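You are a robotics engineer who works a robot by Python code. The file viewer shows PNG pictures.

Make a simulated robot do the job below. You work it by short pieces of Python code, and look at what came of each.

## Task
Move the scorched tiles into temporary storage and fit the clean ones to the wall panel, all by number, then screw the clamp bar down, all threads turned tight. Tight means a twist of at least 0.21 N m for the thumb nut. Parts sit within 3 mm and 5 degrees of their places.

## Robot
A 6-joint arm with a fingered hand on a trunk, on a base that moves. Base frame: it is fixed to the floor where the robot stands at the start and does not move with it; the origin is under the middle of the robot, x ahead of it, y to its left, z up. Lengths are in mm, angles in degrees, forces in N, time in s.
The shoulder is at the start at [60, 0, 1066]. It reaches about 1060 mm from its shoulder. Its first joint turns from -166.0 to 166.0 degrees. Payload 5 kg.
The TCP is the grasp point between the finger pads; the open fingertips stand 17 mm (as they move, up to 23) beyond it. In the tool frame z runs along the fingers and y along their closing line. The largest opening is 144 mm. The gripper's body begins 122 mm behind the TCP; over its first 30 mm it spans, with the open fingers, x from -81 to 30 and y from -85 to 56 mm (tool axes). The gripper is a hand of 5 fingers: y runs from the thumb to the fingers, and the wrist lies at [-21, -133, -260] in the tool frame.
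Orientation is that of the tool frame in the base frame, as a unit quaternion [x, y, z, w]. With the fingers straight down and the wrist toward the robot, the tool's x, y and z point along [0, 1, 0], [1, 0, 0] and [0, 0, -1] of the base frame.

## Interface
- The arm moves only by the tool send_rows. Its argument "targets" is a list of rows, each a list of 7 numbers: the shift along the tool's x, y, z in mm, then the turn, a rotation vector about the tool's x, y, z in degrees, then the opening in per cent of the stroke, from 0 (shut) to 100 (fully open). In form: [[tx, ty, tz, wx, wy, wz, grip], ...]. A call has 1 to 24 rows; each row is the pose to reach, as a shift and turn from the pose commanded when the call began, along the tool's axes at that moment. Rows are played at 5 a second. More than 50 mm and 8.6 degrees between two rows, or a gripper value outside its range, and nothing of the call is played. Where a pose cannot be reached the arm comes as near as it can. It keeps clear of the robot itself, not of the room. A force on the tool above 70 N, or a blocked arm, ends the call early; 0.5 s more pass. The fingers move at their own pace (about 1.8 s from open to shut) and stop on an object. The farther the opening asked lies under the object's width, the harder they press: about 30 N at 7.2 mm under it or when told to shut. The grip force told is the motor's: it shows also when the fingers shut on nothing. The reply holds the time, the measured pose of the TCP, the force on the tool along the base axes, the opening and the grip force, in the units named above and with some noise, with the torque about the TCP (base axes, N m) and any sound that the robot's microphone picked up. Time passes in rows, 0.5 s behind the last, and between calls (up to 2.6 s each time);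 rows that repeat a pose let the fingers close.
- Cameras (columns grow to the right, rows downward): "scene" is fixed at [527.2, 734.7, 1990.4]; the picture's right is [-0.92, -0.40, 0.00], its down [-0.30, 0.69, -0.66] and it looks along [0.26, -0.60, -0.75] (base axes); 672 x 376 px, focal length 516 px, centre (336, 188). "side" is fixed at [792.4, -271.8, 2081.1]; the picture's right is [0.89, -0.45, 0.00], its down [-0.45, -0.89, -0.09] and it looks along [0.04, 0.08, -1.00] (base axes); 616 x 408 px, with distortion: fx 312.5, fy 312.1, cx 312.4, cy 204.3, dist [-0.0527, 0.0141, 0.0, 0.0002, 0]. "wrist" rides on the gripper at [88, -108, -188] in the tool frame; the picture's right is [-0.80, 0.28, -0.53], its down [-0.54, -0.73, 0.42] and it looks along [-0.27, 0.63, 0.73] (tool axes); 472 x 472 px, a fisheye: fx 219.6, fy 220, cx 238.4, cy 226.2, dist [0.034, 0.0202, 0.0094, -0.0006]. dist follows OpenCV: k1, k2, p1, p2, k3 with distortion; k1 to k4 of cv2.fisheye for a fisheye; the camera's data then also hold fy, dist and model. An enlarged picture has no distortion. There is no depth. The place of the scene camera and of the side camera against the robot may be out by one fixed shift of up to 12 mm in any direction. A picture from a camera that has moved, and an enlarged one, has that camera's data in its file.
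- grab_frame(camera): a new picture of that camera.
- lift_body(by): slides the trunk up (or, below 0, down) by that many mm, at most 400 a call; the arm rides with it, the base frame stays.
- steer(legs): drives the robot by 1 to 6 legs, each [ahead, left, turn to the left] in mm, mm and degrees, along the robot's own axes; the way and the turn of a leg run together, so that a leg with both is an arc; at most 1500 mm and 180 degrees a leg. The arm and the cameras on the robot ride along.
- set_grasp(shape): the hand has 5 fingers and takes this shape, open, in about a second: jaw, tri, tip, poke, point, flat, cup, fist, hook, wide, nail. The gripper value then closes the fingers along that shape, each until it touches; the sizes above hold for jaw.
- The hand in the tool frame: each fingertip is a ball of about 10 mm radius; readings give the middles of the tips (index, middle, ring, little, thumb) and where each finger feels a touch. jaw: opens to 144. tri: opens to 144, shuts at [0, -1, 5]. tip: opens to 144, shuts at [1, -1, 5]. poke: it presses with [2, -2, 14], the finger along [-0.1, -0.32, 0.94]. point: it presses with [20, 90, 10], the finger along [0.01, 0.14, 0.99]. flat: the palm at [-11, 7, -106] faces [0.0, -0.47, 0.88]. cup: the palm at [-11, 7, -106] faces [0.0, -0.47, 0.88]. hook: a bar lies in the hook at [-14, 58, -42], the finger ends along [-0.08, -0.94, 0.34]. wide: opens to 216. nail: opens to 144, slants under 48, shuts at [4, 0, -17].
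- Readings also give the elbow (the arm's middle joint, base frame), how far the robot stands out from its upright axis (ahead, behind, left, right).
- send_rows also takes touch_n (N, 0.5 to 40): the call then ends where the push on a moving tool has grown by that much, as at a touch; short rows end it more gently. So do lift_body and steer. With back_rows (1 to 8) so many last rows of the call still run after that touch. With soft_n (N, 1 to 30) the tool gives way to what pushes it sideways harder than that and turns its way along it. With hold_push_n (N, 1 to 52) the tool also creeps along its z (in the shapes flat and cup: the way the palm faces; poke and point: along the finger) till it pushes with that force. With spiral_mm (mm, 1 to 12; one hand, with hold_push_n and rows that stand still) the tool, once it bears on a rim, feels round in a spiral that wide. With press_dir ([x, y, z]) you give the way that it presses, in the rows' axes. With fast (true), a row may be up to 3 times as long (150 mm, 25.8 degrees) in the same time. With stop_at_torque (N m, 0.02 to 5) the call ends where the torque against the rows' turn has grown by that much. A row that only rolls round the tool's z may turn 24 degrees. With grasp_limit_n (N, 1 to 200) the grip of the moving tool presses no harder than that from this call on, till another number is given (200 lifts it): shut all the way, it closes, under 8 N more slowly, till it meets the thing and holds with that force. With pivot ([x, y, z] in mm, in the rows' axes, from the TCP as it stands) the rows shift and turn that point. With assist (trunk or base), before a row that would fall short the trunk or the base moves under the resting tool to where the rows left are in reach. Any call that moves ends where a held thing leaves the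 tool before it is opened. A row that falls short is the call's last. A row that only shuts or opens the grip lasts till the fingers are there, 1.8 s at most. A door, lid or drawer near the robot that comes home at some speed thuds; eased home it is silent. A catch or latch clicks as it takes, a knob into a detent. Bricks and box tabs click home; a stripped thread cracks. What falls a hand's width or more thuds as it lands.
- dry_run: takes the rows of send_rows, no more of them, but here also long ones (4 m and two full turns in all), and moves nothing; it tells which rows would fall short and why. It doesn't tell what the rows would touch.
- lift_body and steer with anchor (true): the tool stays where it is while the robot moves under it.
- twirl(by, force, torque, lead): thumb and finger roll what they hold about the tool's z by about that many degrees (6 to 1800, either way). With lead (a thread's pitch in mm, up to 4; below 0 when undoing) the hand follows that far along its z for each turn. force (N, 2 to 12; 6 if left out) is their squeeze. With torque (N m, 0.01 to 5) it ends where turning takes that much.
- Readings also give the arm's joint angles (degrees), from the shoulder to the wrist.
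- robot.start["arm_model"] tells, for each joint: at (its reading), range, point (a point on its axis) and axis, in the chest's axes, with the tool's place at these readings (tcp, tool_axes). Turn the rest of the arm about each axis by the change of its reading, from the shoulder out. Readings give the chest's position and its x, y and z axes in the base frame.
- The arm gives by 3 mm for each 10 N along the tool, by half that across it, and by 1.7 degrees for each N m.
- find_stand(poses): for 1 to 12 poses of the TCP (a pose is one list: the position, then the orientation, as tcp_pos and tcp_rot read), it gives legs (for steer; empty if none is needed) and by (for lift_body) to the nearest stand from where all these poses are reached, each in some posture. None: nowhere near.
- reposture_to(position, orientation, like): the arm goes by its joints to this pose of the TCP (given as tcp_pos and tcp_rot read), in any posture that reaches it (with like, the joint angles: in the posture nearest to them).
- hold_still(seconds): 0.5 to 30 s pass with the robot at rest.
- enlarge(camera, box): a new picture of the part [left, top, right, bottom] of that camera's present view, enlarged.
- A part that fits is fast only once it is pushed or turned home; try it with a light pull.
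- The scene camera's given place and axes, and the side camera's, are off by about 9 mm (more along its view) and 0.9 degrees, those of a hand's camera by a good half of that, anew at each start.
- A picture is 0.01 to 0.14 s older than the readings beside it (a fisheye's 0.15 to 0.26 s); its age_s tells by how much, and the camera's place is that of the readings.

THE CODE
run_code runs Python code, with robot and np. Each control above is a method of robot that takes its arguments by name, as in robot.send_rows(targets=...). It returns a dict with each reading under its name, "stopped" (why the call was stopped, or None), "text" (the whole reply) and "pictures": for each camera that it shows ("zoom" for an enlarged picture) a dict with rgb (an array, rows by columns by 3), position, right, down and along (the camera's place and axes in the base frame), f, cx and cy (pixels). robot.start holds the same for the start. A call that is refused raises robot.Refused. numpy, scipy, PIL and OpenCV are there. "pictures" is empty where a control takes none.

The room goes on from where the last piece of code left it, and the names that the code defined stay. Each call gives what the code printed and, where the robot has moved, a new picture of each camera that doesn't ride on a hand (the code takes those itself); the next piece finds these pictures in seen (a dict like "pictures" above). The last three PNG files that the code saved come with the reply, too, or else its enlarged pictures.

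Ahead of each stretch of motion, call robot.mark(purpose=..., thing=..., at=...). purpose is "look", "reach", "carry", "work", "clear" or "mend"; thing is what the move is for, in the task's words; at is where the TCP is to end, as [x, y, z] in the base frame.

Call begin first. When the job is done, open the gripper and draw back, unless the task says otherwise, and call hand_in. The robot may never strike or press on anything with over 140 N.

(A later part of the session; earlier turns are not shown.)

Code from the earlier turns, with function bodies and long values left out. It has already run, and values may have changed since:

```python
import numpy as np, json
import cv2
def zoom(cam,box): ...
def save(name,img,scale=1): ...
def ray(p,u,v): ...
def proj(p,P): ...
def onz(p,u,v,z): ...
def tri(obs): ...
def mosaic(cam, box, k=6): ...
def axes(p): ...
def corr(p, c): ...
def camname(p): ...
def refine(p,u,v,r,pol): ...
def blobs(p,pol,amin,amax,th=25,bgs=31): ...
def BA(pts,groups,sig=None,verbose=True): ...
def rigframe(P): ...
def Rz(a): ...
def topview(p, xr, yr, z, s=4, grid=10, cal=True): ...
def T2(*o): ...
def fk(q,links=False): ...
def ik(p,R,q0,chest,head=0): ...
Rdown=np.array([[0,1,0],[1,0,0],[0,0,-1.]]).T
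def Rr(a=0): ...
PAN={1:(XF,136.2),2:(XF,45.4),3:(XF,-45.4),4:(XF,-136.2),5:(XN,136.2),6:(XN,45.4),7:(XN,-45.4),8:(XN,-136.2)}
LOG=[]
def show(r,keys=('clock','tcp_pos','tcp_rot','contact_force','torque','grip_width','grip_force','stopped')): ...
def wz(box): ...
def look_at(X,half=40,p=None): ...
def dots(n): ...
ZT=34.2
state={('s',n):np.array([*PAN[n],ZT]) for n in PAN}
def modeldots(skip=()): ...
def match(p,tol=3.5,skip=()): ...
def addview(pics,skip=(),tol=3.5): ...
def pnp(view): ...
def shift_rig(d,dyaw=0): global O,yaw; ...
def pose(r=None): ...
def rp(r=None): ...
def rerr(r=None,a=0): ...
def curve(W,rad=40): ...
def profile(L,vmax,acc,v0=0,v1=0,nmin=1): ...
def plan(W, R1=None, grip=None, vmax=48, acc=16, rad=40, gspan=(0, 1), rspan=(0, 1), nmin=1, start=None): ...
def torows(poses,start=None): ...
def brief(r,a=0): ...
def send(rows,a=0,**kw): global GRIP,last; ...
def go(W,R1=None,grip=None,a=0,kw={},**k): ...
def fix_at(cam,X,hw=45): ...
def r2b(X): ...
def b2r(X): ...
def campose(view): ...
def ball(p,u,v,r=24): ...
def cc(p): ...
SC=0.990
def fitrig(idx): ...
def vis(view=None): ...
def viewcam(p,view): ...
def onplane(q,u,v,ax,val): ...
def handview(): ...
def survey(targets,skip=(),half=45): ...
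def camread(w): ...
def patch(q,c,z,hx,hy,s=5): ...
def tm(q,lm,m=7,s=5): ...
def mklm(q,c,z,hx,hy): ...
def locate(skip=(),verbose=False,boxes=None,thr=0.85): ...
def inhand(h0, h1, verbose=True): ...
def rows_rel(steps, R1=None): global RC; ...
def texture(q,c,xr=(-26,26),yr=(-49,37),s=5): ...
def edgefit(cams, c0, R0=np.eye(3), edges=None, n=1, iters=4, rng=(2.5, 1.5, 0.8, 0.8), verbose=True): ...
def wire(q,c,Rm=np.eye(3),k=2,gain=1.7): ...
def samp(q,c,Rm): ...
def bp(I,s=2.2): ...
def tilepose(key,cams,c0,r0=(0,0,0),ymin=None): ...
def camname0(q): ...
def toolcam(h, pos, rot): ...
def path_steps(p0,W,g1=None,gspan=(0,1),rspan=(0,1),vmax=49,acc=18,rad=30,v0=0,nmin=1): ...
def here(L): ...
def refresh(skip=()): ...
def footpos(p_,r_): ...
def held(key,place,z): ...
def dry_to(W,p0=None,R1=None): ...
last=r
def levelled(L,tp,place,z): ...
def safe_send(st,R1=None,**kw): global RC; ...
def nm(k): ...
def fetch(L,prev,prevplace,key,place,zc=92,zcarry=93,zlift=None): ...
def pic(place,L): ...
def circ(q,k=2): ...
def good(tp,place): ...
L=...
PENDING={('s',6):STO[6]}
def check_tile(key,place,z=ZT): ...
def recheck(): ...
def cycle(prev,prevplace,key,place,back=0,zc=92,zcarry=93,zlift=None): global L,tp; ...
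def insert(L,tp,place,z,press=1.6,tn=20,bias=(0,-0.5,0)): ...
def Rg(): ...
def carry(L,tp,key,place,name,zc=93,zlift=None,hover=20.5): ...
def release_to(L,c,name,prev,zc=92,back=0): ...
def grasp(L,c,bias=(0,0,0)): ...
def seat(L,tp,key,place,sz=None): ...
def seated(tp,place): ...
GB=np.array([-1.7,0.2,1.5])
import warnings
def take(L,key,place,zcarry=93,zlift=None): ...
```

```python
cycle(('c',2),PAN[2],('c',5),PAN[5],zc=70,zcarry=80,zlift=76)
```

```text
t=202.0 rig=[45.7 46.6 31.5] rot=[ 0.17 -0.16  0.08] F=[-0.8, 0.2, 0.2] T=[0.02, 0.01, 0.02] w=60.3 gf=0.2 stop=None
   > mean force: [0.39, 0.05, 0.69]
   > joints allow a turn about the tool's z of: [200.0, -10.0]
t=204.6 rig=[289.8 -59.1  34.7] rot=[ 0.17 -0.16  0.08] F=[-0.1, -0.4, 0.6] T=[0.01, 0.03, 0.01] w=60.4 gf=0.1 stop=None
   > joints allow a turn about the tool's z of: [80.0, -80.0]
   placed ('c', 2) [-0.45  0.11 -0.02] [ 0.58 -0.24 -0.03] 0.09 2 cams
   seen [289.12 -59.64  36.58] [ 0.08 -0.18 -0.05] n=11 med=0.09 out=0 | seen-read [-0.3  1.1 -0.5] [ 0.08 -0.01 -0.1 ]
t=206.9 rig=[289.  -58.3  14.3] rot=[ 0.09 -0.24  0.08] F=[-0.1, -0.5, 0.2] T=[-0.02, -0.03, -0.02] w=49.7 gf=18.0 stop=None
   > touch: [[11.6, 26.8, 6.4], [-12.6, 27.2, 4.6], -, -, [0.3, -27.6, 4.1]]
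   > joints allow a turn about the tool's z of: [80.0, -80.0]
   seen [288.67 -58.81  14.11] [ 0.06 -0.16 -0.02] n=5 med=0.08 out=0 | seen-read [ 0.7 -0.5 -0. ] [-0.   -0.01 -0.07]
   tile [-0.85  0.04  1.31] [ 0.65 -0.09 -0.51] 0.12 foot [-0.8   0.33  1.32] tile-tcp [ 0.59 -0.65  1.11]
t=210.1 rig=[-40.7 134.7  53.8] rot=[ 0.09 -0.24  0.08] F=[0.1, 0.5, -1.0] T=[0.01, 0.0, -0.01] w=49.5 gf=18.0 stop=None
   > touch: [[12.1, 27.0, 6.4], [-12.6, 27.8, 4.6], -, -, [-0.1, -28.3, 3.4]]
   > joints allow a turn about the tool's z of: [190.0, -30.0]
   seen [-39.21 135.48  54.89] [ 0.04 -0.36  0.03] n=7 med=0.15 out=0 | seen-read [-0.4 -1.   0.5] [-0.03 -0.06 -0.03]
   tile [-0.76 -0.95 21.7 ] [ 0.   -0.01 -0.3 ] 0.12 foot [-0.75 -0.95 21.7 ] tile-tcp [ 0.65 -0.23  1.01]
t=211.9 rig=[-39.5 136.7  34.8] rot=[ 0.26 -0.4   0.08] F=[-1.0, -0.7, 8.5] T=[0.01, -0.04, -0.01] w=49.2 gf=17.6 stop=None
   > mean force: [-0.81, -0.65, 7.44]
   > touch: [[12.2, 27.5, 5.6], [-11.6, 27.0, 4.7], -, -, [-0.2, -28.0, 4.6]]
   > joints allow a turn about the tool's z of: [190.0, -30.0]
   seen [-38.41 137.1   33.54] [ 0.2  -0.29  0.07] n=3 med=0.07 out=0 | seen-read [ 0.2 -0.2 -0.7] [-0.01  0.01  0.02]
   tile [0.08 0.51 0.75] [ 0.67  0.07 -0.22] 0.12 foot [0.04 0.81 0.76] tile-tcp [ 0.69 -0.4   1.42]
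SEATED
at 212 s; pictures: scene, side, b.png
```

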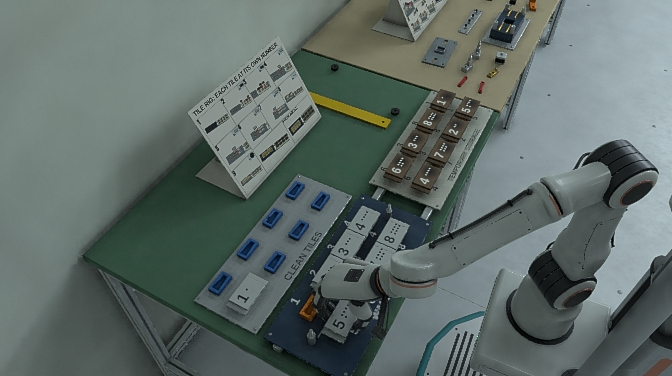

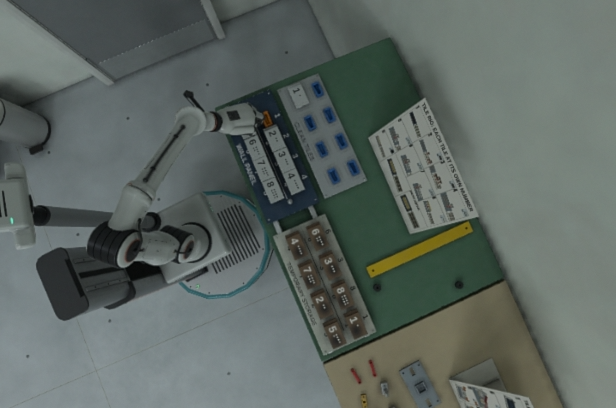

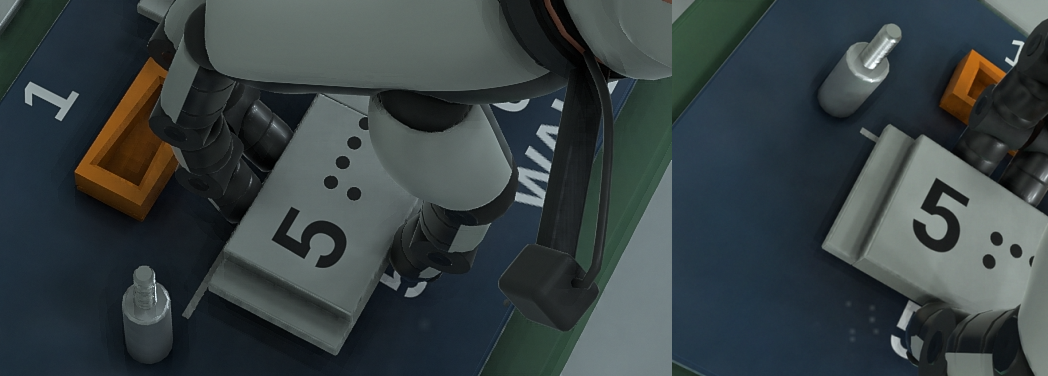

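```python
cycle(('c',5),PAN[5],('c',1),PAN[1],zc=70,zcarry=74,zlift=72)
```

```text
t=214.2 rig=[-37.7 137.   33.1] rot=[ 0.26 -0.4   0.08] F=[-0.3, 0.8, 0.6] T=[-0.02, 0.01, 0.02] w=59.8 gf=0.1 stop=None
   > mean force: [-0.09, -0.21, 0.55]
   > joints allow a turn about the tool's z of: [190.0, -30.0]
t=216.6 rig=[202.4 178.8  32.9] rot=[ 0.09 -0.24  0.08] F=[0.5, -0.1, 0.0] T=[0.03, -0.01, 0.03] w=60.1 gf=0.2 stop=None
   > joints allow a turn about the tool's z of: [60.0, -100.0]
   placed ('c', 5) [0.52 0.24 0.  ] [ 0.69 -0.36 -0.24] 0.06 1 cams
   seen [202.73 178.56  33.53] [ 0.04 -0.24  0.  ] n=4 med=0.11 out=0 | seen-read [ 0.1 -0.6  1.1] [-0.01 -0.02 -0.09]
t=219.5 rig=[203.5 180.   14.6] rot=[ 0.26 -0.4   0.08] F=[1.9, 0.2, -0.8] T=[-0.03, -0.09, 0.02] w=50.2 gf=17.6 stop=None
   > touch: [[11.6, 26.8, 5.8], [-12.0, 26.6, 5.2], -, -, [0.2, -28.3, 4.4]]
   > joints allow a turn about the tool's z of: [60.0, -100.0]
   seen [202.95 179.33  14.77] [ 0.2  -0.37  0.05] n=2 med=0.03 out=0 | seen-read [ 0.5  1.  -0.1] [ 0.01 -0.    0.  ]
   tile [-0.99 -0.37  0.76] [ 1.3  -0.54 -0.05] 0.15 foot [-0.74  0.22  0.77] tile-tcp [ 0.36 -1.21 -0.1 ]
t=221.8 rig=[ 45.6 137.2  54.8] rot=[ 0.09 -0.24  0.08] F=[-0.8, 0.0, -1.1] T=[-0.03, 0.0, -0.01] w=50.2 gf=18.1 stop=None
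   > touch: [[11.3, 27.0, 6.0], [-11.5, 26.6, 5.0], -, -, [-0.6, -27.8, 4.4]]
   > joints allow a turn about the tool's z of: [110.0, -140.0]
   seen [ 46.23 137.54  56.61] [ 0.04 -0.19 -0.  ] n=5 med=0.22 out=0 | seen-read [-1.1  1.9  1.8] [ 0.04 -0.08 -0.09]
   tile [-1.31  0.12 22.3 ] [ 1.15 -0.25 -0.07] 0.15 foot [-1.19  0.64 22.3 ] tile-tcp [ 0.36 -1.22 -0.11]
t=223.5 rig=[ 47.2 137.7  34.7] rot=[-0.07 -0.25  0.16] F=[-0.8, 0.1, 4.0] T=[-0.02, 0.04, -0.02] w=50.3 gf=17.7 stop=None
   > mean force: [-0.24, 0.44, 3.57]
   > touch: [[11.2, 26.4, 4.1], [-12.8, 26.9, 5.4], -, -, [-0.1, -28.3, 3.7]]
   > joints allow a turn about the tool's z of: [110.0, -20.0]
   seen [ 47.   136.7   35.06] [-0.06 -0.21  0.12] n=2 med=0.09 out=0 | seen-read [-0.4  1.3  0.9] [ 0.03 -0.02 -0.08]
   tile [-0.65 -0.58  1.14] [ 1.11 -0.1  -0.08] 0.15 foot [-0.61 -0.07  1.15] tile-tcp [ 0.25 -1.08  0.28]
SEATED
at 224 s; pictures: scene, side, b.png
```

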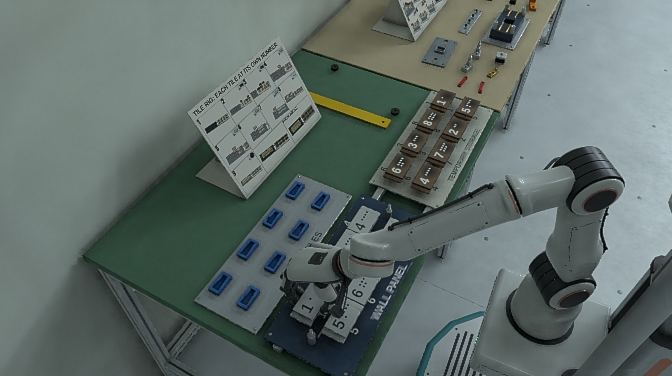

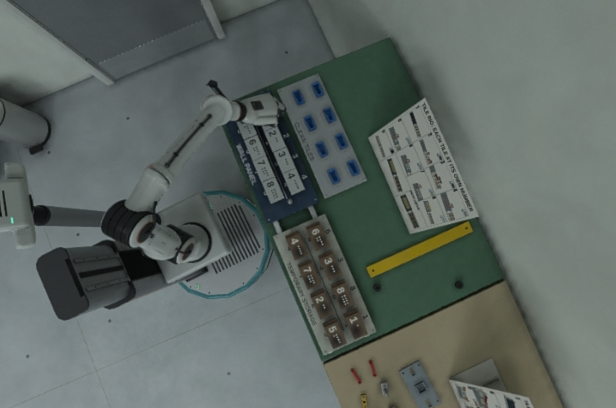

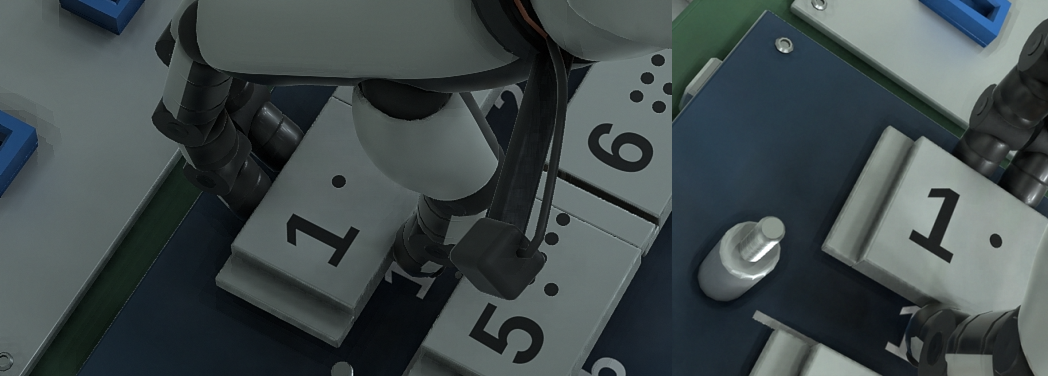

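```python
sb=fix_at('scene',(200,-600,-17),40); db=fix_at('side',(200,-600,-17),40)
save('a.png',np.vstack([cv2.resize(np.clip(sb['rgb']*1.6,0,255).astype(np.uint8),(1344,752),interpolation=cv2.INTER_CUBIC)]))
u,v=proj(cc(robot.start['pictures']['scene']),r2b((100,136,80)))[0]; sk=zoom('scene',[u-40,v-30,u+60,v+26])
u,v=proj(cc(robot.start['pictures']['side']),r2b((100,136,80)))[0]; dk=zoom('side',[u-50,v-33,u+50,v+33])
def grid_on(q,pts,k=2,gain=1.6):
    im=cv2.resize(np.clip(q['rgb']*gain,0,255).astype(np.uint8),None,fx=k,fy=k,interpolation=cv2.INTER_CUBIC)
    for pl,lab in pts:
        uv=(proj(q,r2b(np.array(pl,float)))+0.5)*k-0.5
        cv2.polylines(im,[np.round(uv*16).astype(np.int32)],False,(255,255,0),1,cv2.LINE_AA,4)
        cv2.putText(im,lab,tuple(np.round(uv[0]).astype(int)),0,0.5,(0,255,255),1)
    return im
p0=L['pos']+[1.2,0,0]
save('b.png',grid_on(cc(dk),[([p0+[x,50,50],p0+[x,-70,50]],str(x)) for x in (40,60,80,100)]))
save('c.png',grid_on(cc(sk),[([p0+[x,13,-10],p0+[x,13,110]],str(x)) for x in (40,60,80,100)]+[([p0+[110,13,z],p0+[30,13,z]],'z%d'%z) for z in (0,25,50,75,100)]))
q=cc(robot.start['pictures']['scene']); print('leg foot',onz(q,400+577/2/2.47,150+358/2/1.664*0.0+358/752*226,0), onz(q,441,258,0))
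```

```text
leg foot [ 3.63010208e+02 -8.43540174e+02 -2.27373675e-13] [ 677.43238337 -693.53430942    0.        ]
at 224 s; pictures: a.png, b.png, c.png
```

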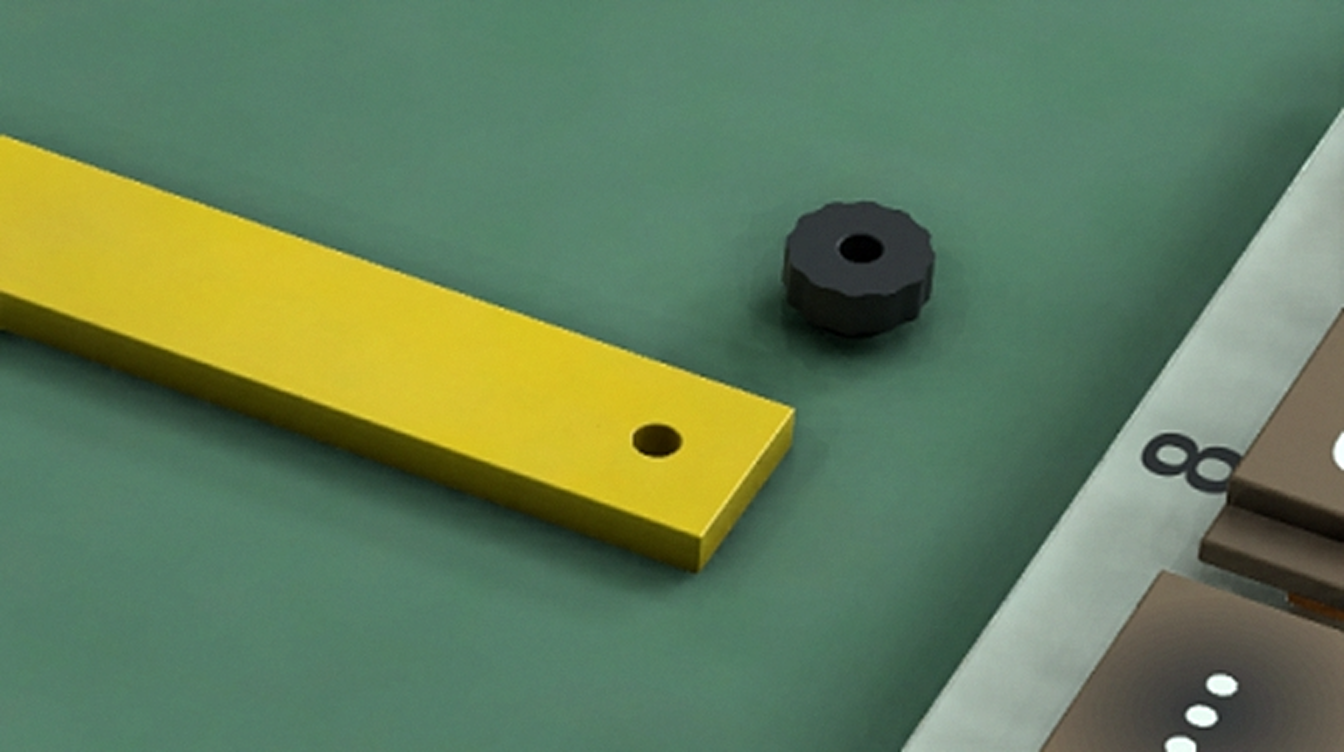

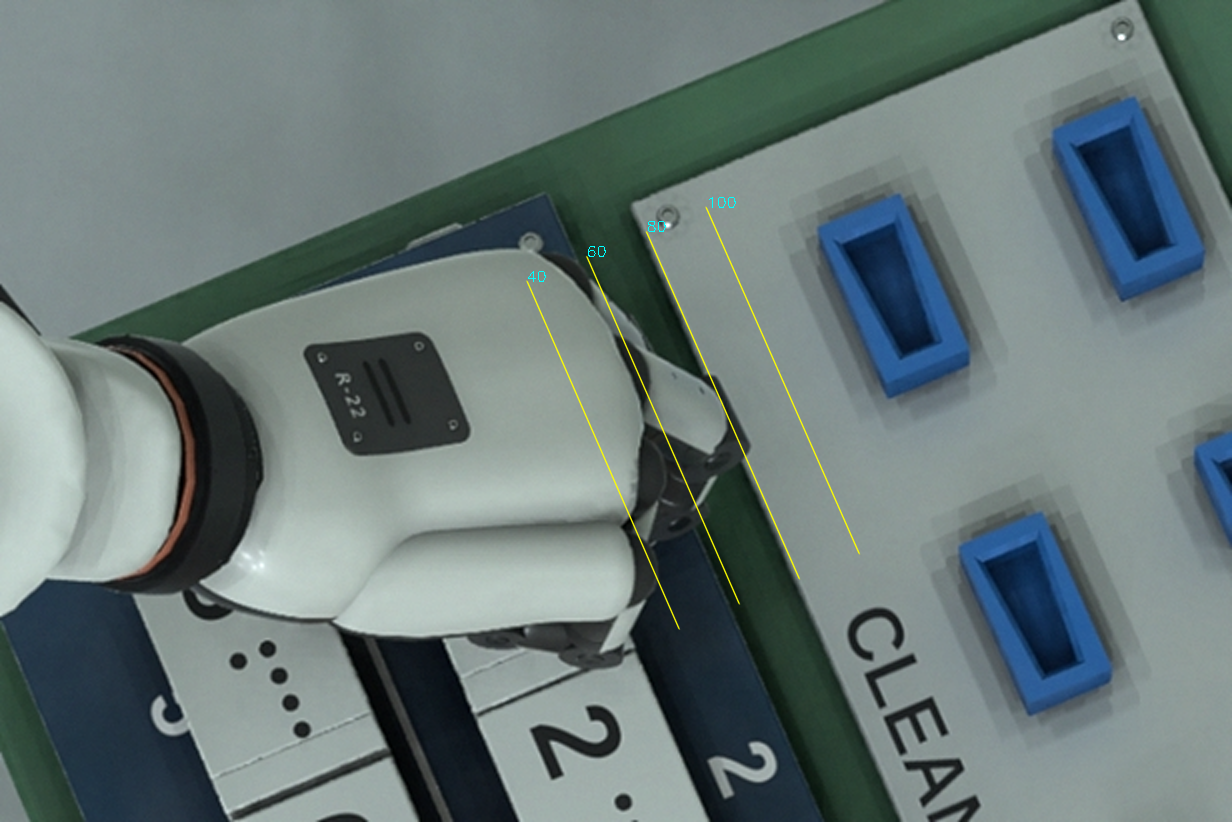

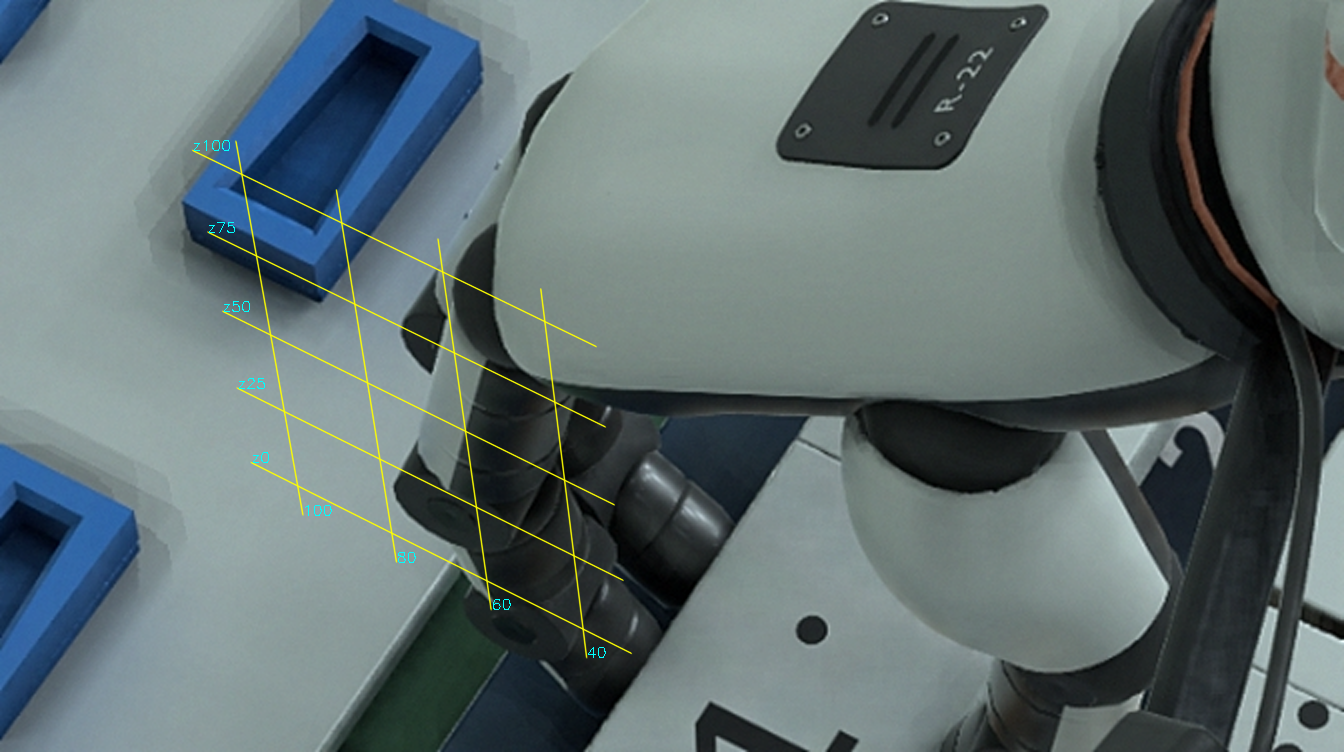

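```python
qs=cc(sb); qd=cc(db)
hs=refine(sb,657/2,440/2,22,-1); X0=r2b((196.4,-582.7,-16.5)); hd=refine(db,*proj(qd,X0)[0],14,-1)
X,e=tri([(qs,*hs),(qd,*hd)]); print('hole',b2r(X).round(2),np.round(e,2))
print('corner top',onplane(qs,700/2,538/2,0,176.5),'bottom',onplane(qs,698/2,572/2,0,176.5))
def ikr(X,a,st,q0=None,tilt=0):
    q0=np.array([0,20,0,90,-15,45,0.]) if q0 is None else q0
    return ik(r2b(X),Rr(a),q0,np.array(st[:3],float),st[3] if len(st)>3 else 0)
def track(poses,st,q0):
    out=[]; q=q0
    for X,a in poses:
        q,e,sv=ikr(X,a,st,q); out.append((q.copy(),e,sv))
    return out
def lin(A,a0,B,a1,n=6): return [(np.array(A)+(np.array(B)-np.array(A))*t,a0+(a1-a0)*t) for t in np.linspace(0,1,n)]
for st in ((380,-400,946),(400,-400,946),(420,-380,946),(420,-420,946),(400,-420,1020),(420,-400,1020),(380,-440,1020),(420,-400,1100)):
    q,e,sv=ikr((3,20,50),0,st)
    tr=track(lin((3,20,50),0,(3,20,100),0,2)+lin((3,20,100),0,(383,-583,60),90,10)+lin((383,-583,60),90,(383,-583,-10),90,2),st,q)
    print(st,'bar: maxerr',round(max(t[1] for t in tr),1),'minsv',round(min(t[2] for t in tr)),'j2min',round(min(t[0][1] for t in tr)),'at bar',tr[-1][0].round(0),'place',q.round(0))
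    s='     '
    for k,X,aa in (('nutB',(485.6,-773.6,-12),(-20,0)),('nutA',(183,-649.5,-12),(-15,0)),('studL',(5,207,90),(30,60)),('studR',(5,-207,70),(0,45))):
        for a in aa:
            q,e,sv=ikr(X,a,st); s+=f'{k}@{a}: j2={q[1]:.0f} el={q[3]:.0f} j6={q[5]:.0f} sv={sv:.0f}{" FAIL%d"%e if e>1 else ""} | '
    print(s)
```

```text
hole [ 196.27 -582.63  -16.83] [0. 0.]
corner top [ 176.5 -560.9  -17.4] bottom [ 176.5 -561.5  -26.7]
(380, -400, 946) bar: maxerr 25.2 minsv 6 j2min -4 at bar [  20.   75.    0.    3.  -16.  139. -149.] place [-65.  15.   0.  94. -60.  73.  64.]
     nutB@-20: j2=53 el=43 j6=54 sv=53 | nutB@0: j2=59 el=33 j6=64 sv=37 | nutA@-15: j2=-2 el=123 j6=26 sv=49 | nutA@0: j2=-0 el=121 j6=33 sv=64 | studL@30: j2=37 el=57 j6=70 sv=69 | studL@60: j2=33 el=62 j6=56 sv=77 | studR@0: j2=-18 el=126 j6=63 sv=105 | studR@45: j2=-22 el=129 j6=42 sv=67 | 
(400, -400, 946) bar: maxerr 80.5 minsv 16 j2min -7 at bar [  21.   81.    0.    2.  -24.  152. -156.] place [-67.  14.   0.  96. -60.  74.  66.]
     nutB@-20: j2=48 el=52 j6=50 sv=65 | nutB@0: j2=53 el=44 j6=59 sv=54 | nutA@-15: j2=-5 el=126 j6=26 sv=49 | nutA@0: j2=-3 el=124 j6=33 sv=64 | studL@30: j2=35 el=59 j6=70 sv=72 | studL@60: j2=31 el=65 j6=55 sv=80 | studR@0: j2=-20 el=128 j6=65 sv=106 | studR@45: j2=-25 el=131 j6=43 sv=65 | 
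(420, -380, 946) bar: maxerr 152.2 minsv 0 j2min -11 at bar [  22.   83.    0.    2.  -55.  164. -172.] place [-68.   9.   0. 101. -61.  74.  67.]
     nutB@-20: j2=46 el=56 j6=48 sv=70 | nutB@0: j2=50 el=48 j6=58 sv=59 | nutA@-15: j2=-7 el=128 j6=27 sv=50 | nutA@0: j2=-4 el=125 j6=36 sv=68 | studL@30: j2=29 el=68 j6=67 sv=81 | studL@60: j2=26 el=73 j6=52 sv=89 | studR@0: j2=-25 el=131 j6=67 sv=103 | studR@45: j2=-30 el=135 j6=45 sv=64 | 
(420, -420, 946) bar: maxerr 0.0 minsv 36 j2min -8 at bar [  20.   52.    0.   45.   -3.  115. -145.] place [-70.  15.   0.  93. -61.  77.  67.]
     nutB@-20: j2=42 el=62 j6=45 sv=78 | nutB@0: j2=46 el=56 j6=53 sv=70 | nutA@-15: j2=-9 el=131 j6=26 sv=47 | nutA@0: j2=-7 el=128 j6=33 sv=61 | studL@30: j2=37 el=55 j6=73 sv=67 | studL@60: j2=33 el=62 j6=56 sv=77 | studR@0: j2=-19 el=127 j6=69 sv=112 | studR@45: j2=-25 el=132 j6=43 sv=64 | 
(400, -420, 1020) bar: maxerr 0.0 minsv 40 j2min -2 at bar [  19.   59.    0.   43.    0.  109. -145.] place [-68.  20.   0.  98. -61.  67.  75.]
     nutB@-20: j2=49 el=61 j6=39 sv=77 | nutB@0: j2=52 el=55 j6=47 sv=67 | nutA@-15: j2=1 el=132 j6=12 sv=23 | nutA@0: j2=3 el=130 j6=22 sv=42 | studL@30: j2=39 el=62 j6=62 sv=75 | studL@60: j2=36 el=68 j6=46 sv=84 | studR@0: j2=-13 el=133 j6=56 sv=101 | studR@45: j2=-18 el=137 j6=28 sv=47 | 
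(420, -400, 1020) bar: maxerr 0.0 minsv 51 j2min -6 at bar [  21.   55.    0.   49.    1.  108. -147.] place [-69.  16.   0. 103. -61.  67.  77.]
     nutB@-20: j2=47 el=64 j6=37 sv=82 | nutB@0: j2=50 el=58 j6=46 sv=71 | nutA@-15: j2=-1 el=134 j6=13 sv=25 | nutA@0: j2=1 el=131 j6=24 sv=46 | studL@30: j2=34 el=70 j6=60 sv=83 | studL@60: j2=31 el=76 j6=43 sv=88 | studR@0: j2=-18 el=137 j6=57 sv=99 | studR@45: j2=-24 el=141 j6=30 sv=47 | 
(380, -440, 1020) bar: maxerr 0.0 minsv 18 j2min 3 at bar [  17.   63.    0.   35.   -1.  112. -142.] place [-66.  24.   0.  92. -61.  68.  73.]
     nutB@-20: j2=51 el=57 j6=41 sv=72 | nutB@0: j2=55 el=51 j6=48 sv=63 | nutA@-15: j2=2 el=130 j6=12 sv=24 | nutA@0: j2=4 el=128 j6=19 sv=38 | studL@30: j2=45 el=53 j6=66 sv=64 | studL@60: j2=41 el=59 j6=50 sv=74 | studR@0: j2=-8 el=128 j6=55 sv=102 | studR@45: j2=-13 el=133 j6=27 sv=48 | 
(420, -400, 1100) bar: maxerr 0.0 minsv 32 j2min 1 at bar [  21.   60.    0.   52.    5.   99. -148.] place [-69.  22.   0. 107. -64.  58.  89.]
     nutB@-20: j2=52 el=67 j6=28 sv=65 | nutB@0: j2=55 el=61 j6=38 sv=67 | nutA@-15: j2=10 el=136 j6=6 sv=12 | nutA@0: j2=12 el=134 j6=19 sv=33 | studL@30: j2=38 el=76 j6=50 sv=83 | studL@60: j2=35 el=81 j6=32 sv=70 | studR@0: j2=-9 el=142 j6=46 sv=86 | studR@45: j2=-15 el=147 j6=13 sv=22 FAIL5 |
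at 224 s; pictures: none, as the robot has not moved
```

```python
s1=zoom('scene',[400,170,672,376]); d1=zoom('side',[130,170,330,320]); s2=zoom('scene',[410,190,490,275])
save('a.png',np.clip(s1['rgb']*1.3,0,255).astype(np.uint8),2); save('b.png',np.clip(d1['rgb']*1.4,0,255).astype(np.uint8),2); save('c.png',np.clip(s2['rgb']*1.6,0,255).astype(np.uint8),2)
print(last['robot x, y, heading'],last['chest position'])
```

```text
[276.7, -85.7, -0.4] [278.3, -84.7, 946.3]
at 224 s; pictures: a.png, b.png, c.png
```

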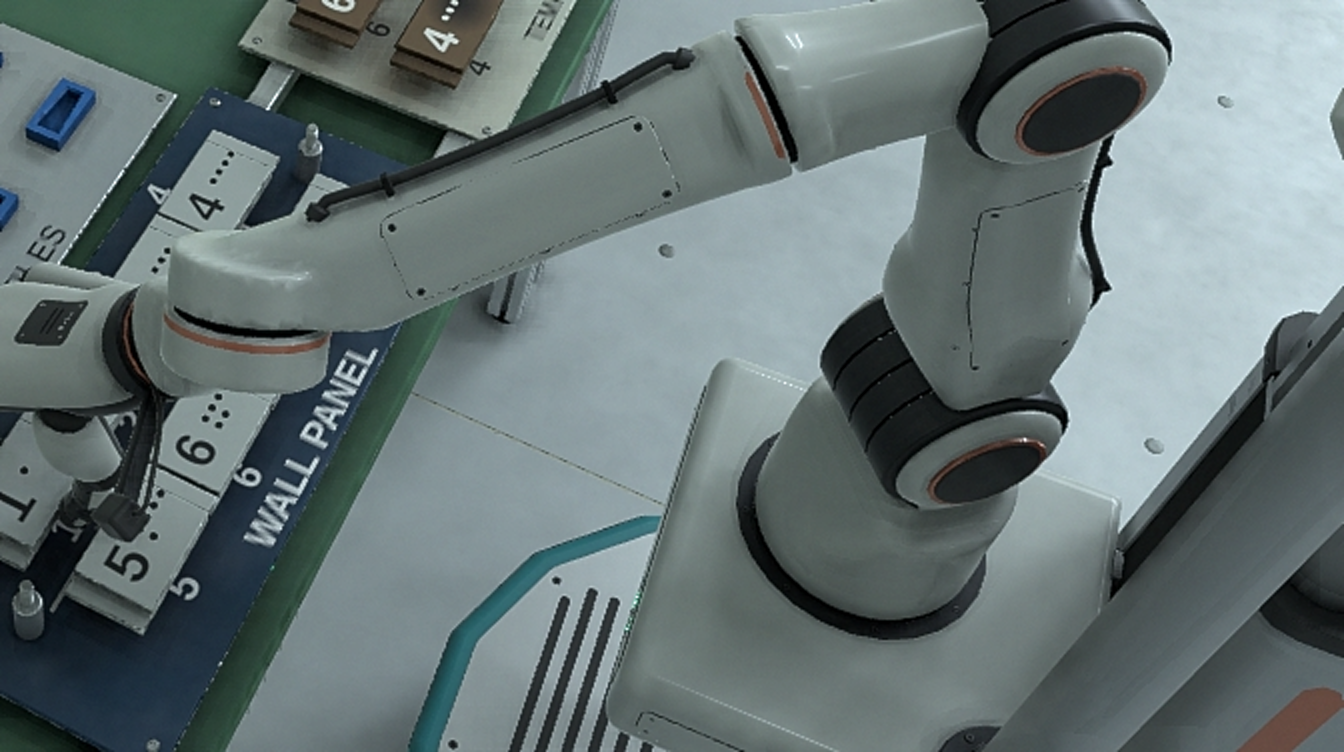

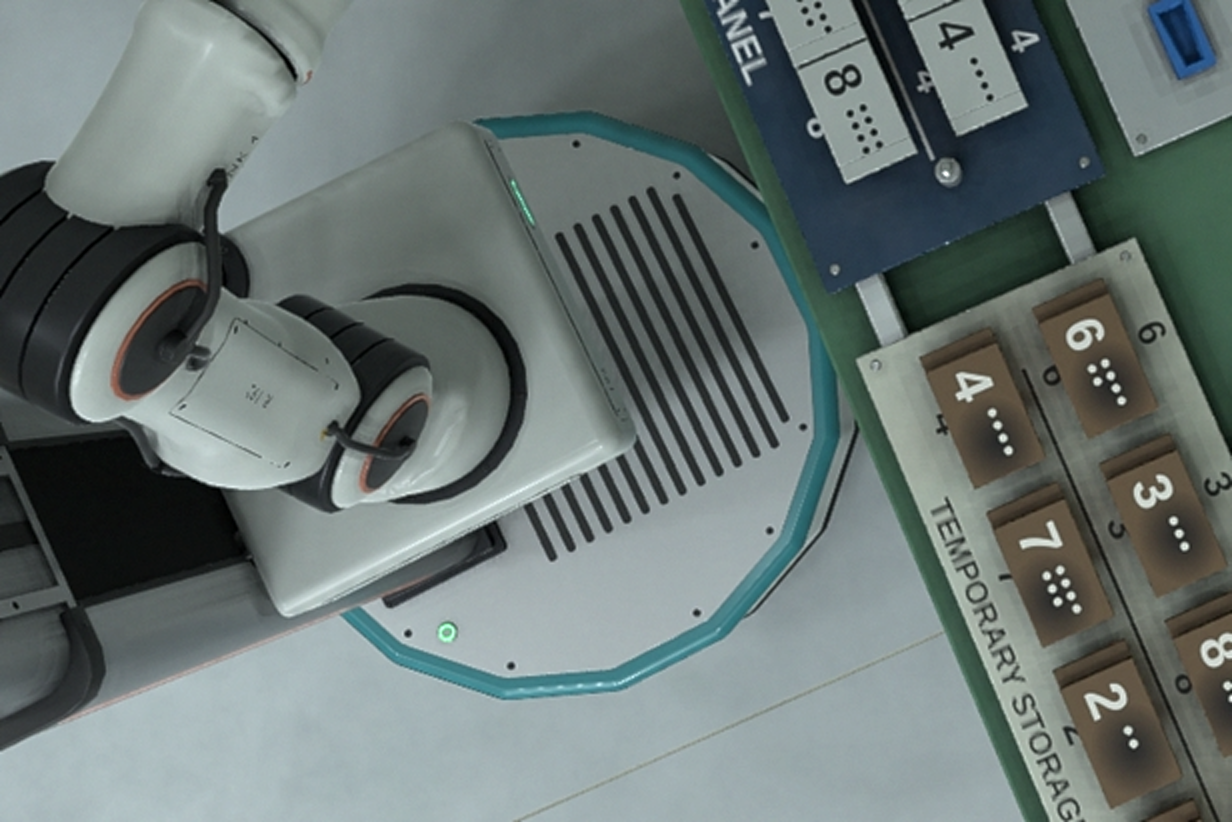

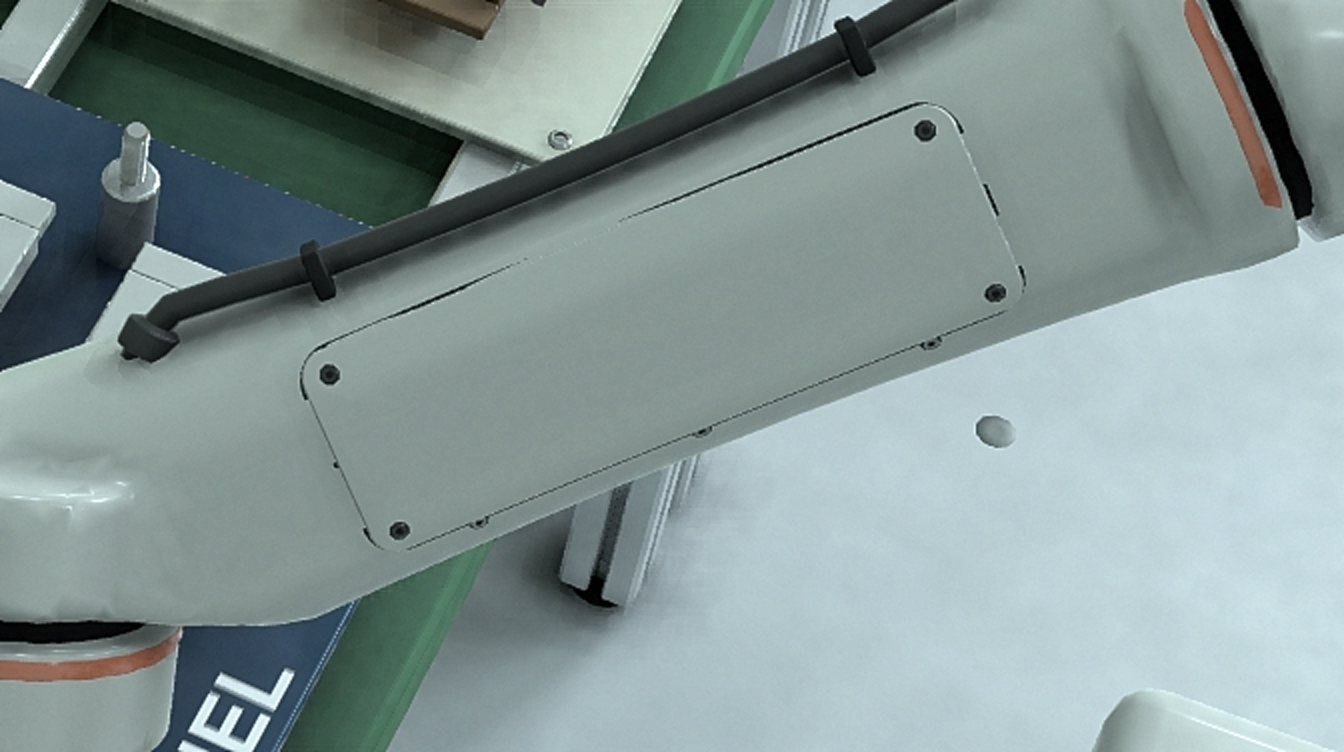

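```python
for z in (0,15): print('leg corner',onz(cc(s2),622/2,606/2,z).round(0),onz(cc(s2),559/2,581/2,z).round(0))
print('carriage FR',tri([(cc(s1),724/2,362/2),(cc(d1),622/2,447/2)]))
print('carriage FL',tri([(cc(s1),615/2,700/2),(cc(d1),470/2,128/2)]))
print('base bolt',tri([(cc(s1),556/2,580/2),(cc(d1),803/2,427/2)]))
print('table edge',r2b((-128.5,-450,-26)).round(0),r2b((-128.5,-650,-26)).round(0))
leg=onz(cc(s2),622/2,606/2,0)
for st in ((425,-390,990),(430,-370,1010),(420,-390,1000),(410,-400,1010),(440,-360,1000),(415,-395,1020)):
    q,e,sv=ikr((3,20,50),0,st)
    tr=track(lin((3,20,50),0,(3,20,100),0,2)+lin((3,20,100),0,(383,-583,60),90,10)+lin((383,-583,60),90,(383,-583,-10),90,2),st,q)
    s=f'{st} leg gap {np.hypot(st[0]-leg[0],st[1]-leg[1])-319:.0f} bar err {max(t[1] for t in tr):.0f} sv {min(t[2] for t in tr):.0f} {tr[-2][0].round(0)} | '
    for k,X,a in (('nutB',(485.6,-773.6,-12),0),('nutA',(183,-649.5,-12),15),('studL',(5,207,90),30),('studR',(5,-207,70),15)):
        q,e,sv=ikr(X,a,st); s+=f'{k}: j2={q[1]:.0f} el={q[3]:.0f} j6={q[5]:.0f} sv={sv:.0f}{" FAIL%d"%e if e>1 else ""} | '
    print(s)
```

```text
leg corner [ 663. -698.   -0.] [ 697. -699.    0.]
leg corner [ 662. -687.   15.] [ 696. -688.   15.]
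carriage FR (array([ 458.84546307, -194.15357518,  747.76940201]), [0.7178245304770445, 0.7178245304771022])
carriage FL (array([459.2602108 ,  94.21749467, 729.43112798]), [2.240238092789861, 2.2402380927898653])
base bolt (array([ 517.56030785, -237.59758479,  258.36256355]), [0.0360097710744344, 0.03600977107425714])
table edge [ 641. -365.  849.] [ 628. -562.  849.]
(425, -390, 990) leg gap 70 bar err 0 sv 44 [  22.   54.    0.   38.   -8.  124. -149.] | nutB: j2=49 el=56 j6=50 sv=69 | nutA: j2=2 el=125 j6=42 sv=81 | studL: j2=32 el=71 j6=62 sv=84 | studR: j2=-26 el=139 j6=49 sv=78 | 
(430, -370, 1010) leg gap 83 bar err 0 sv 46 [  24.   55.    0.   40.   -7.  122. -151.] | nutB: j2=51 el=55 j6=50 sv=68 | nutA: j2=6 el=125 j6=42 sv=81 | studL: j2=28 el=78 j6=58 sv=89 | studR: j2=-28 el=143 j6=46 sv=71 | 
(420, -390, 1000) leg gap 73 bar err 0 sv 43 [  22.   55.    0.   37.   -7.  123. -149.] | nutB: j2=51 el=55 j6=50 sv=68 | nutA: j2=4 el=125 j6=40 sv=79 | studL: j2=32 el=71 j6=61 sv=84 | studR: j2=-25 el=139 j6=47 sv=76 | 
(410, -400, 1010) leg gap 71 bar err 0 sv 39 [  21.   57.    0.   35.   -7.  122. -148.] | nutB: j2=52 el=54 j6=49 sv=67 | nutA: j2=5 el=125 j6=38 sv=74 | studL: j2=35 el=68 j6=61 sv=81 | studR: j2=-21 el=138 j6=44 sv=75 | 
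(440, -360, 1000) leg gap 85 bar err 0 sv 48 [  25.   53.    0.   41.   -8.  124. -153.] | nutB: j2=50 el=56 j6=51 sv=68 | nutA: j2=4 el=125 j6=44 sv=86 | studL: j2=26 el=80 j6=58 sv=91 | studR: j2=-32 el=144 j6=49 sv=71 | 
(415, -395, 1020) leg gap 72 bar err 0 sv 45 [  22.   56.    0.   38.   -6.  120. -148.] | nutB: j2=52 el=55 j6=47 sv=68 | nutA: j2=6 el=126 j6=38 sv=73 | studL: j2=34 el=71 j6=59 sv=83 | studR: j2=-22 el=140 j6=43 sv=73 |
at 224 s; pictures: none, as the robot has not moved
```

```python
BARC=np.array([403.3,-582.7,-16.9])
robot.mark(purpose='clear',thing='clean tile 1',at=r2b(L['pos']+[0,0,55]).round(0).tolist())
send(rows_rel([([0,0,0],0,42.0)]))
r=robot.lift_body(by=55); last=r; LOG.append(r); brief(r)
robot.mark(purpose='reach',thing='clamp bar',at=r2b((383,-582.7,-10)).round(0).tolist())
r=robot.steer(legs=[[144,-313,0]]); last=r; LOG.append(r); brief(r); print(r['robot x, y, heading'],r['chest position'],r['joint angles'])
for n in PAN: PENDING[('c',n)]=PAN[n]
recheck()
L=locate()
```

```text
t=225.8 rig=[ 47.3 137.4  34.7] rot=[ 0.08 -0.08 -0.08] F=[-0.7, -0.3, -0.6] T=[0.0, 0.0, 0.01] w=60.6 gf=0.1 stop=None
   > mean force: [-0.04, 0.11, 0.23]
   > joints allow a turn about the tool's z of: [110.0, -20.0]
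t=227.1 rig=[ 48.3 135.9  90. ] rot=[ 0.08 -0.08 -0.08] F=[-0.4, 0.9, -0.2] T=[-0.01, 0.01, 0.01] w=60.6 gf=0.0 stop=None
t=229.4 rig=[ 211.4 -171.5   91.8] rot=[-0.08 -0.08 -0.08] F=[0.4, 0.5, -0.3] T=[-0.03, 0.02, -0.03] w=60.6 gf=0.1 stop=None
[420.5, -396.7, 0.0] [420.6, -397.8, 1001.2] [-36.3, 5.7, 0.0, 107.5, -47.8, 49.1, 48.0]
   placed ('c', 1) [ 0.21 -0.77 -0.13] [ 0.72 -0.44 -0.23] 0.11 2 cams
   placed ('c', 2) [-0.45  0.12 -0.02] [ 0.55 -0.24 -0.04] 0.09 2 cams
   placed ('c', 3) [ 0.44 -0.18 -0.07] [ 0.52 -0.23  0.1 ] 0.08 2 cams
   placed ('c', 4) [ 0.46 -0.15  0.  ] [ 0.74 -0.23  0.16] 0.11 1 cams
   placed ('c', 5) [0.52 0.24 0.  ] [ 0.57 -0.42 -0.24] 0.06 1 cams
   placed ('c', 6) [ 0.32 -0.55 -0.08] [ 0.51 -0.34  0.06] 0.09 2 cams
   placed ('c', 7) [-0.5   0.32 -0.04] [ 0.66 -0.41  0.18] 0.12 2 cams
   placed ('c', 8) [ 0.35  0.12 -0.18] [ 0.67 -0.28  0.73] 0.1 2 cams
   seen [ 211.08 -172.75   91.12] [ 0.18 -0.12 -0.  ] n=17 med=0.11 out=0 | seen-read [ 1.4 -2.   0.5] [0.17 0.01 0.02]
at 229 s; pictures: scene, side, 916_zoom.png, 917_zoom.png, 918_zoom.png
```

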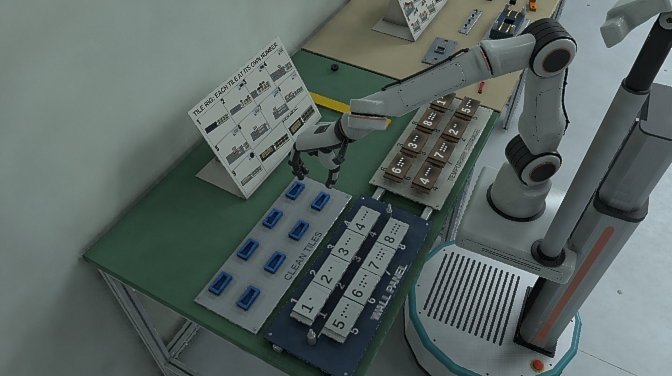

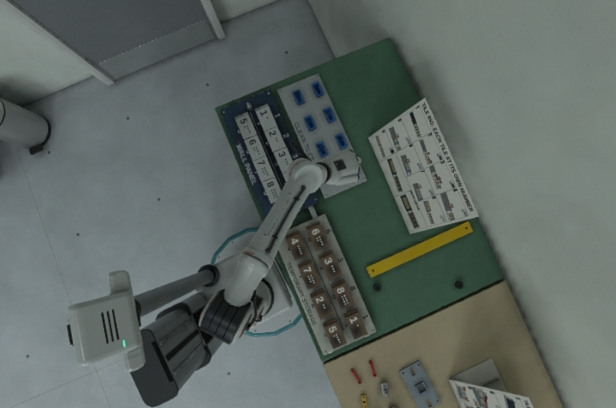

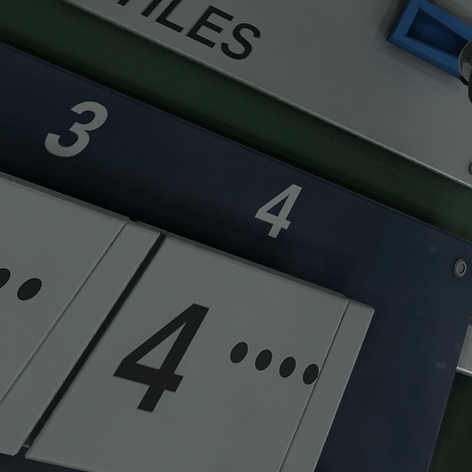

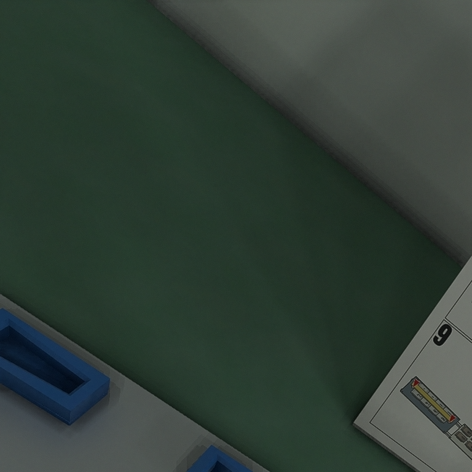

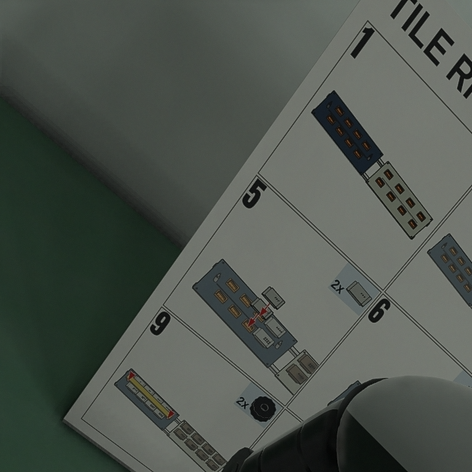

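```python
HS=np.array([(12,38,5,10),(15,53,-12,11),(16.5,58,-25,11),(18,63,-38,12),(20,42,-85,14),(-12,38,5,10),(-12,48,-2,10),(-12,58,-10,11),(-11.5,65,-24,11),(-11,72,-38,12.5),(-8,60,-64,12),(-5,46,-90,14),(-28,42,-95,14),(-35,45,-52,12),(-36,15,-50,11),(-55,30,-105,14),(-68,25,-65,12),(-68,0,-130,15),(20,20,-120,15),(0,-38,4,11),(0,-55,-15,12),(5,-60,-50,13),(10,-50,-100,25),(87,-108,-190,28),(-21,-90,-200,45),(-21,-133,-260,55)],float)
PC=np.array([(391,-511.2,-22),(543.3,-515.3,239),(551.1,-91.3,240),(400.6,-88.1,-23)])
_e1=PC[1]-PC[0]; _e2=PC[3]-PC[0]
def d_placard(X):
    d=X-PC[0]; a=np.clip(d@_e1/(_e1@_e1),0,1); b=np.clip(d@_e2/(_e2@_e2),0,1); return np.linalg.norm(d-a[:,None]*_e1-b[:,None]*_e2,axis=1)
def clear(pos,a):
    Rt=Rz(np.radians(a))@Rdown; X=np.array(pos)+(HS[:,:3]+[0,1.6,0])@Rt.T/SC; c=d_placard(X)-HS[:,3]; return round(float(c.min()),1),int(c.argmin())
for x in (378,381,384,388): print(x,[clear((x,-585.5,z),90) for z in (-11,10,45)])
HOVB=np.array([381,-585.5,12.])
st=path_steps(L['pos'],[(285,-560,85),(HOVB[0],HOVB[1],62),HOVB],g1=37,gspan=(0,0.3),rspan=(0,0.85),vmax=42,acc=14,rad=70)
print(len(st),[clear(L['pos']+d,90*f)[0] for d,f,g in st]); print(np.round(np.diff([0]+[90*f for d,f,g in st]),1))
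# studs
ims=[]
for y in (206.6,-207.3):
    a=cc(fix_at('scene',(5.2,y,45),20)); b=cc(fix_at('side',(5.2,y,45),20))
    t=np.linspace(0,2*np.pi,30); ring=lambda r,z:np.stack([5.2+r*np.cos(t),y+r*np.sin(t),z+0*t],1)
    ims.append(np.hstack([grid_on(q,[(ring(3.1,55.8),''),(ring(8.2,35.5),'')],k=1,gain=1.3)[:376,:616] for q in (a,b)]))
save('a.png',np.vstack(ims))
```

```text
378 [(6.9, 7), (14.9, 7), (30.8, 7)]
381 [(5.4, 7), (12.7, 7), (28.3, 7)]
384 [(4.1, 7), (10.6, 7), (25.9, 7)]
388 [(1.2, 8), (8.0, 7), (22.6, 7)]
16 [159.8, 155.6, 149.3, 142.3, 136.5, 131.6, 127.8, 124.8, 119.6, 110.6, 96.7, 73.7, 45.8, 25.2, 16.3, 13.5]
[1.3 4.  6.6 8.2 8.2 8.2 8.2 8.2 8.2 8.2 8.2 8.2 4.2 0.  0.  0. ]
at 229 s; pictures: a.png
```

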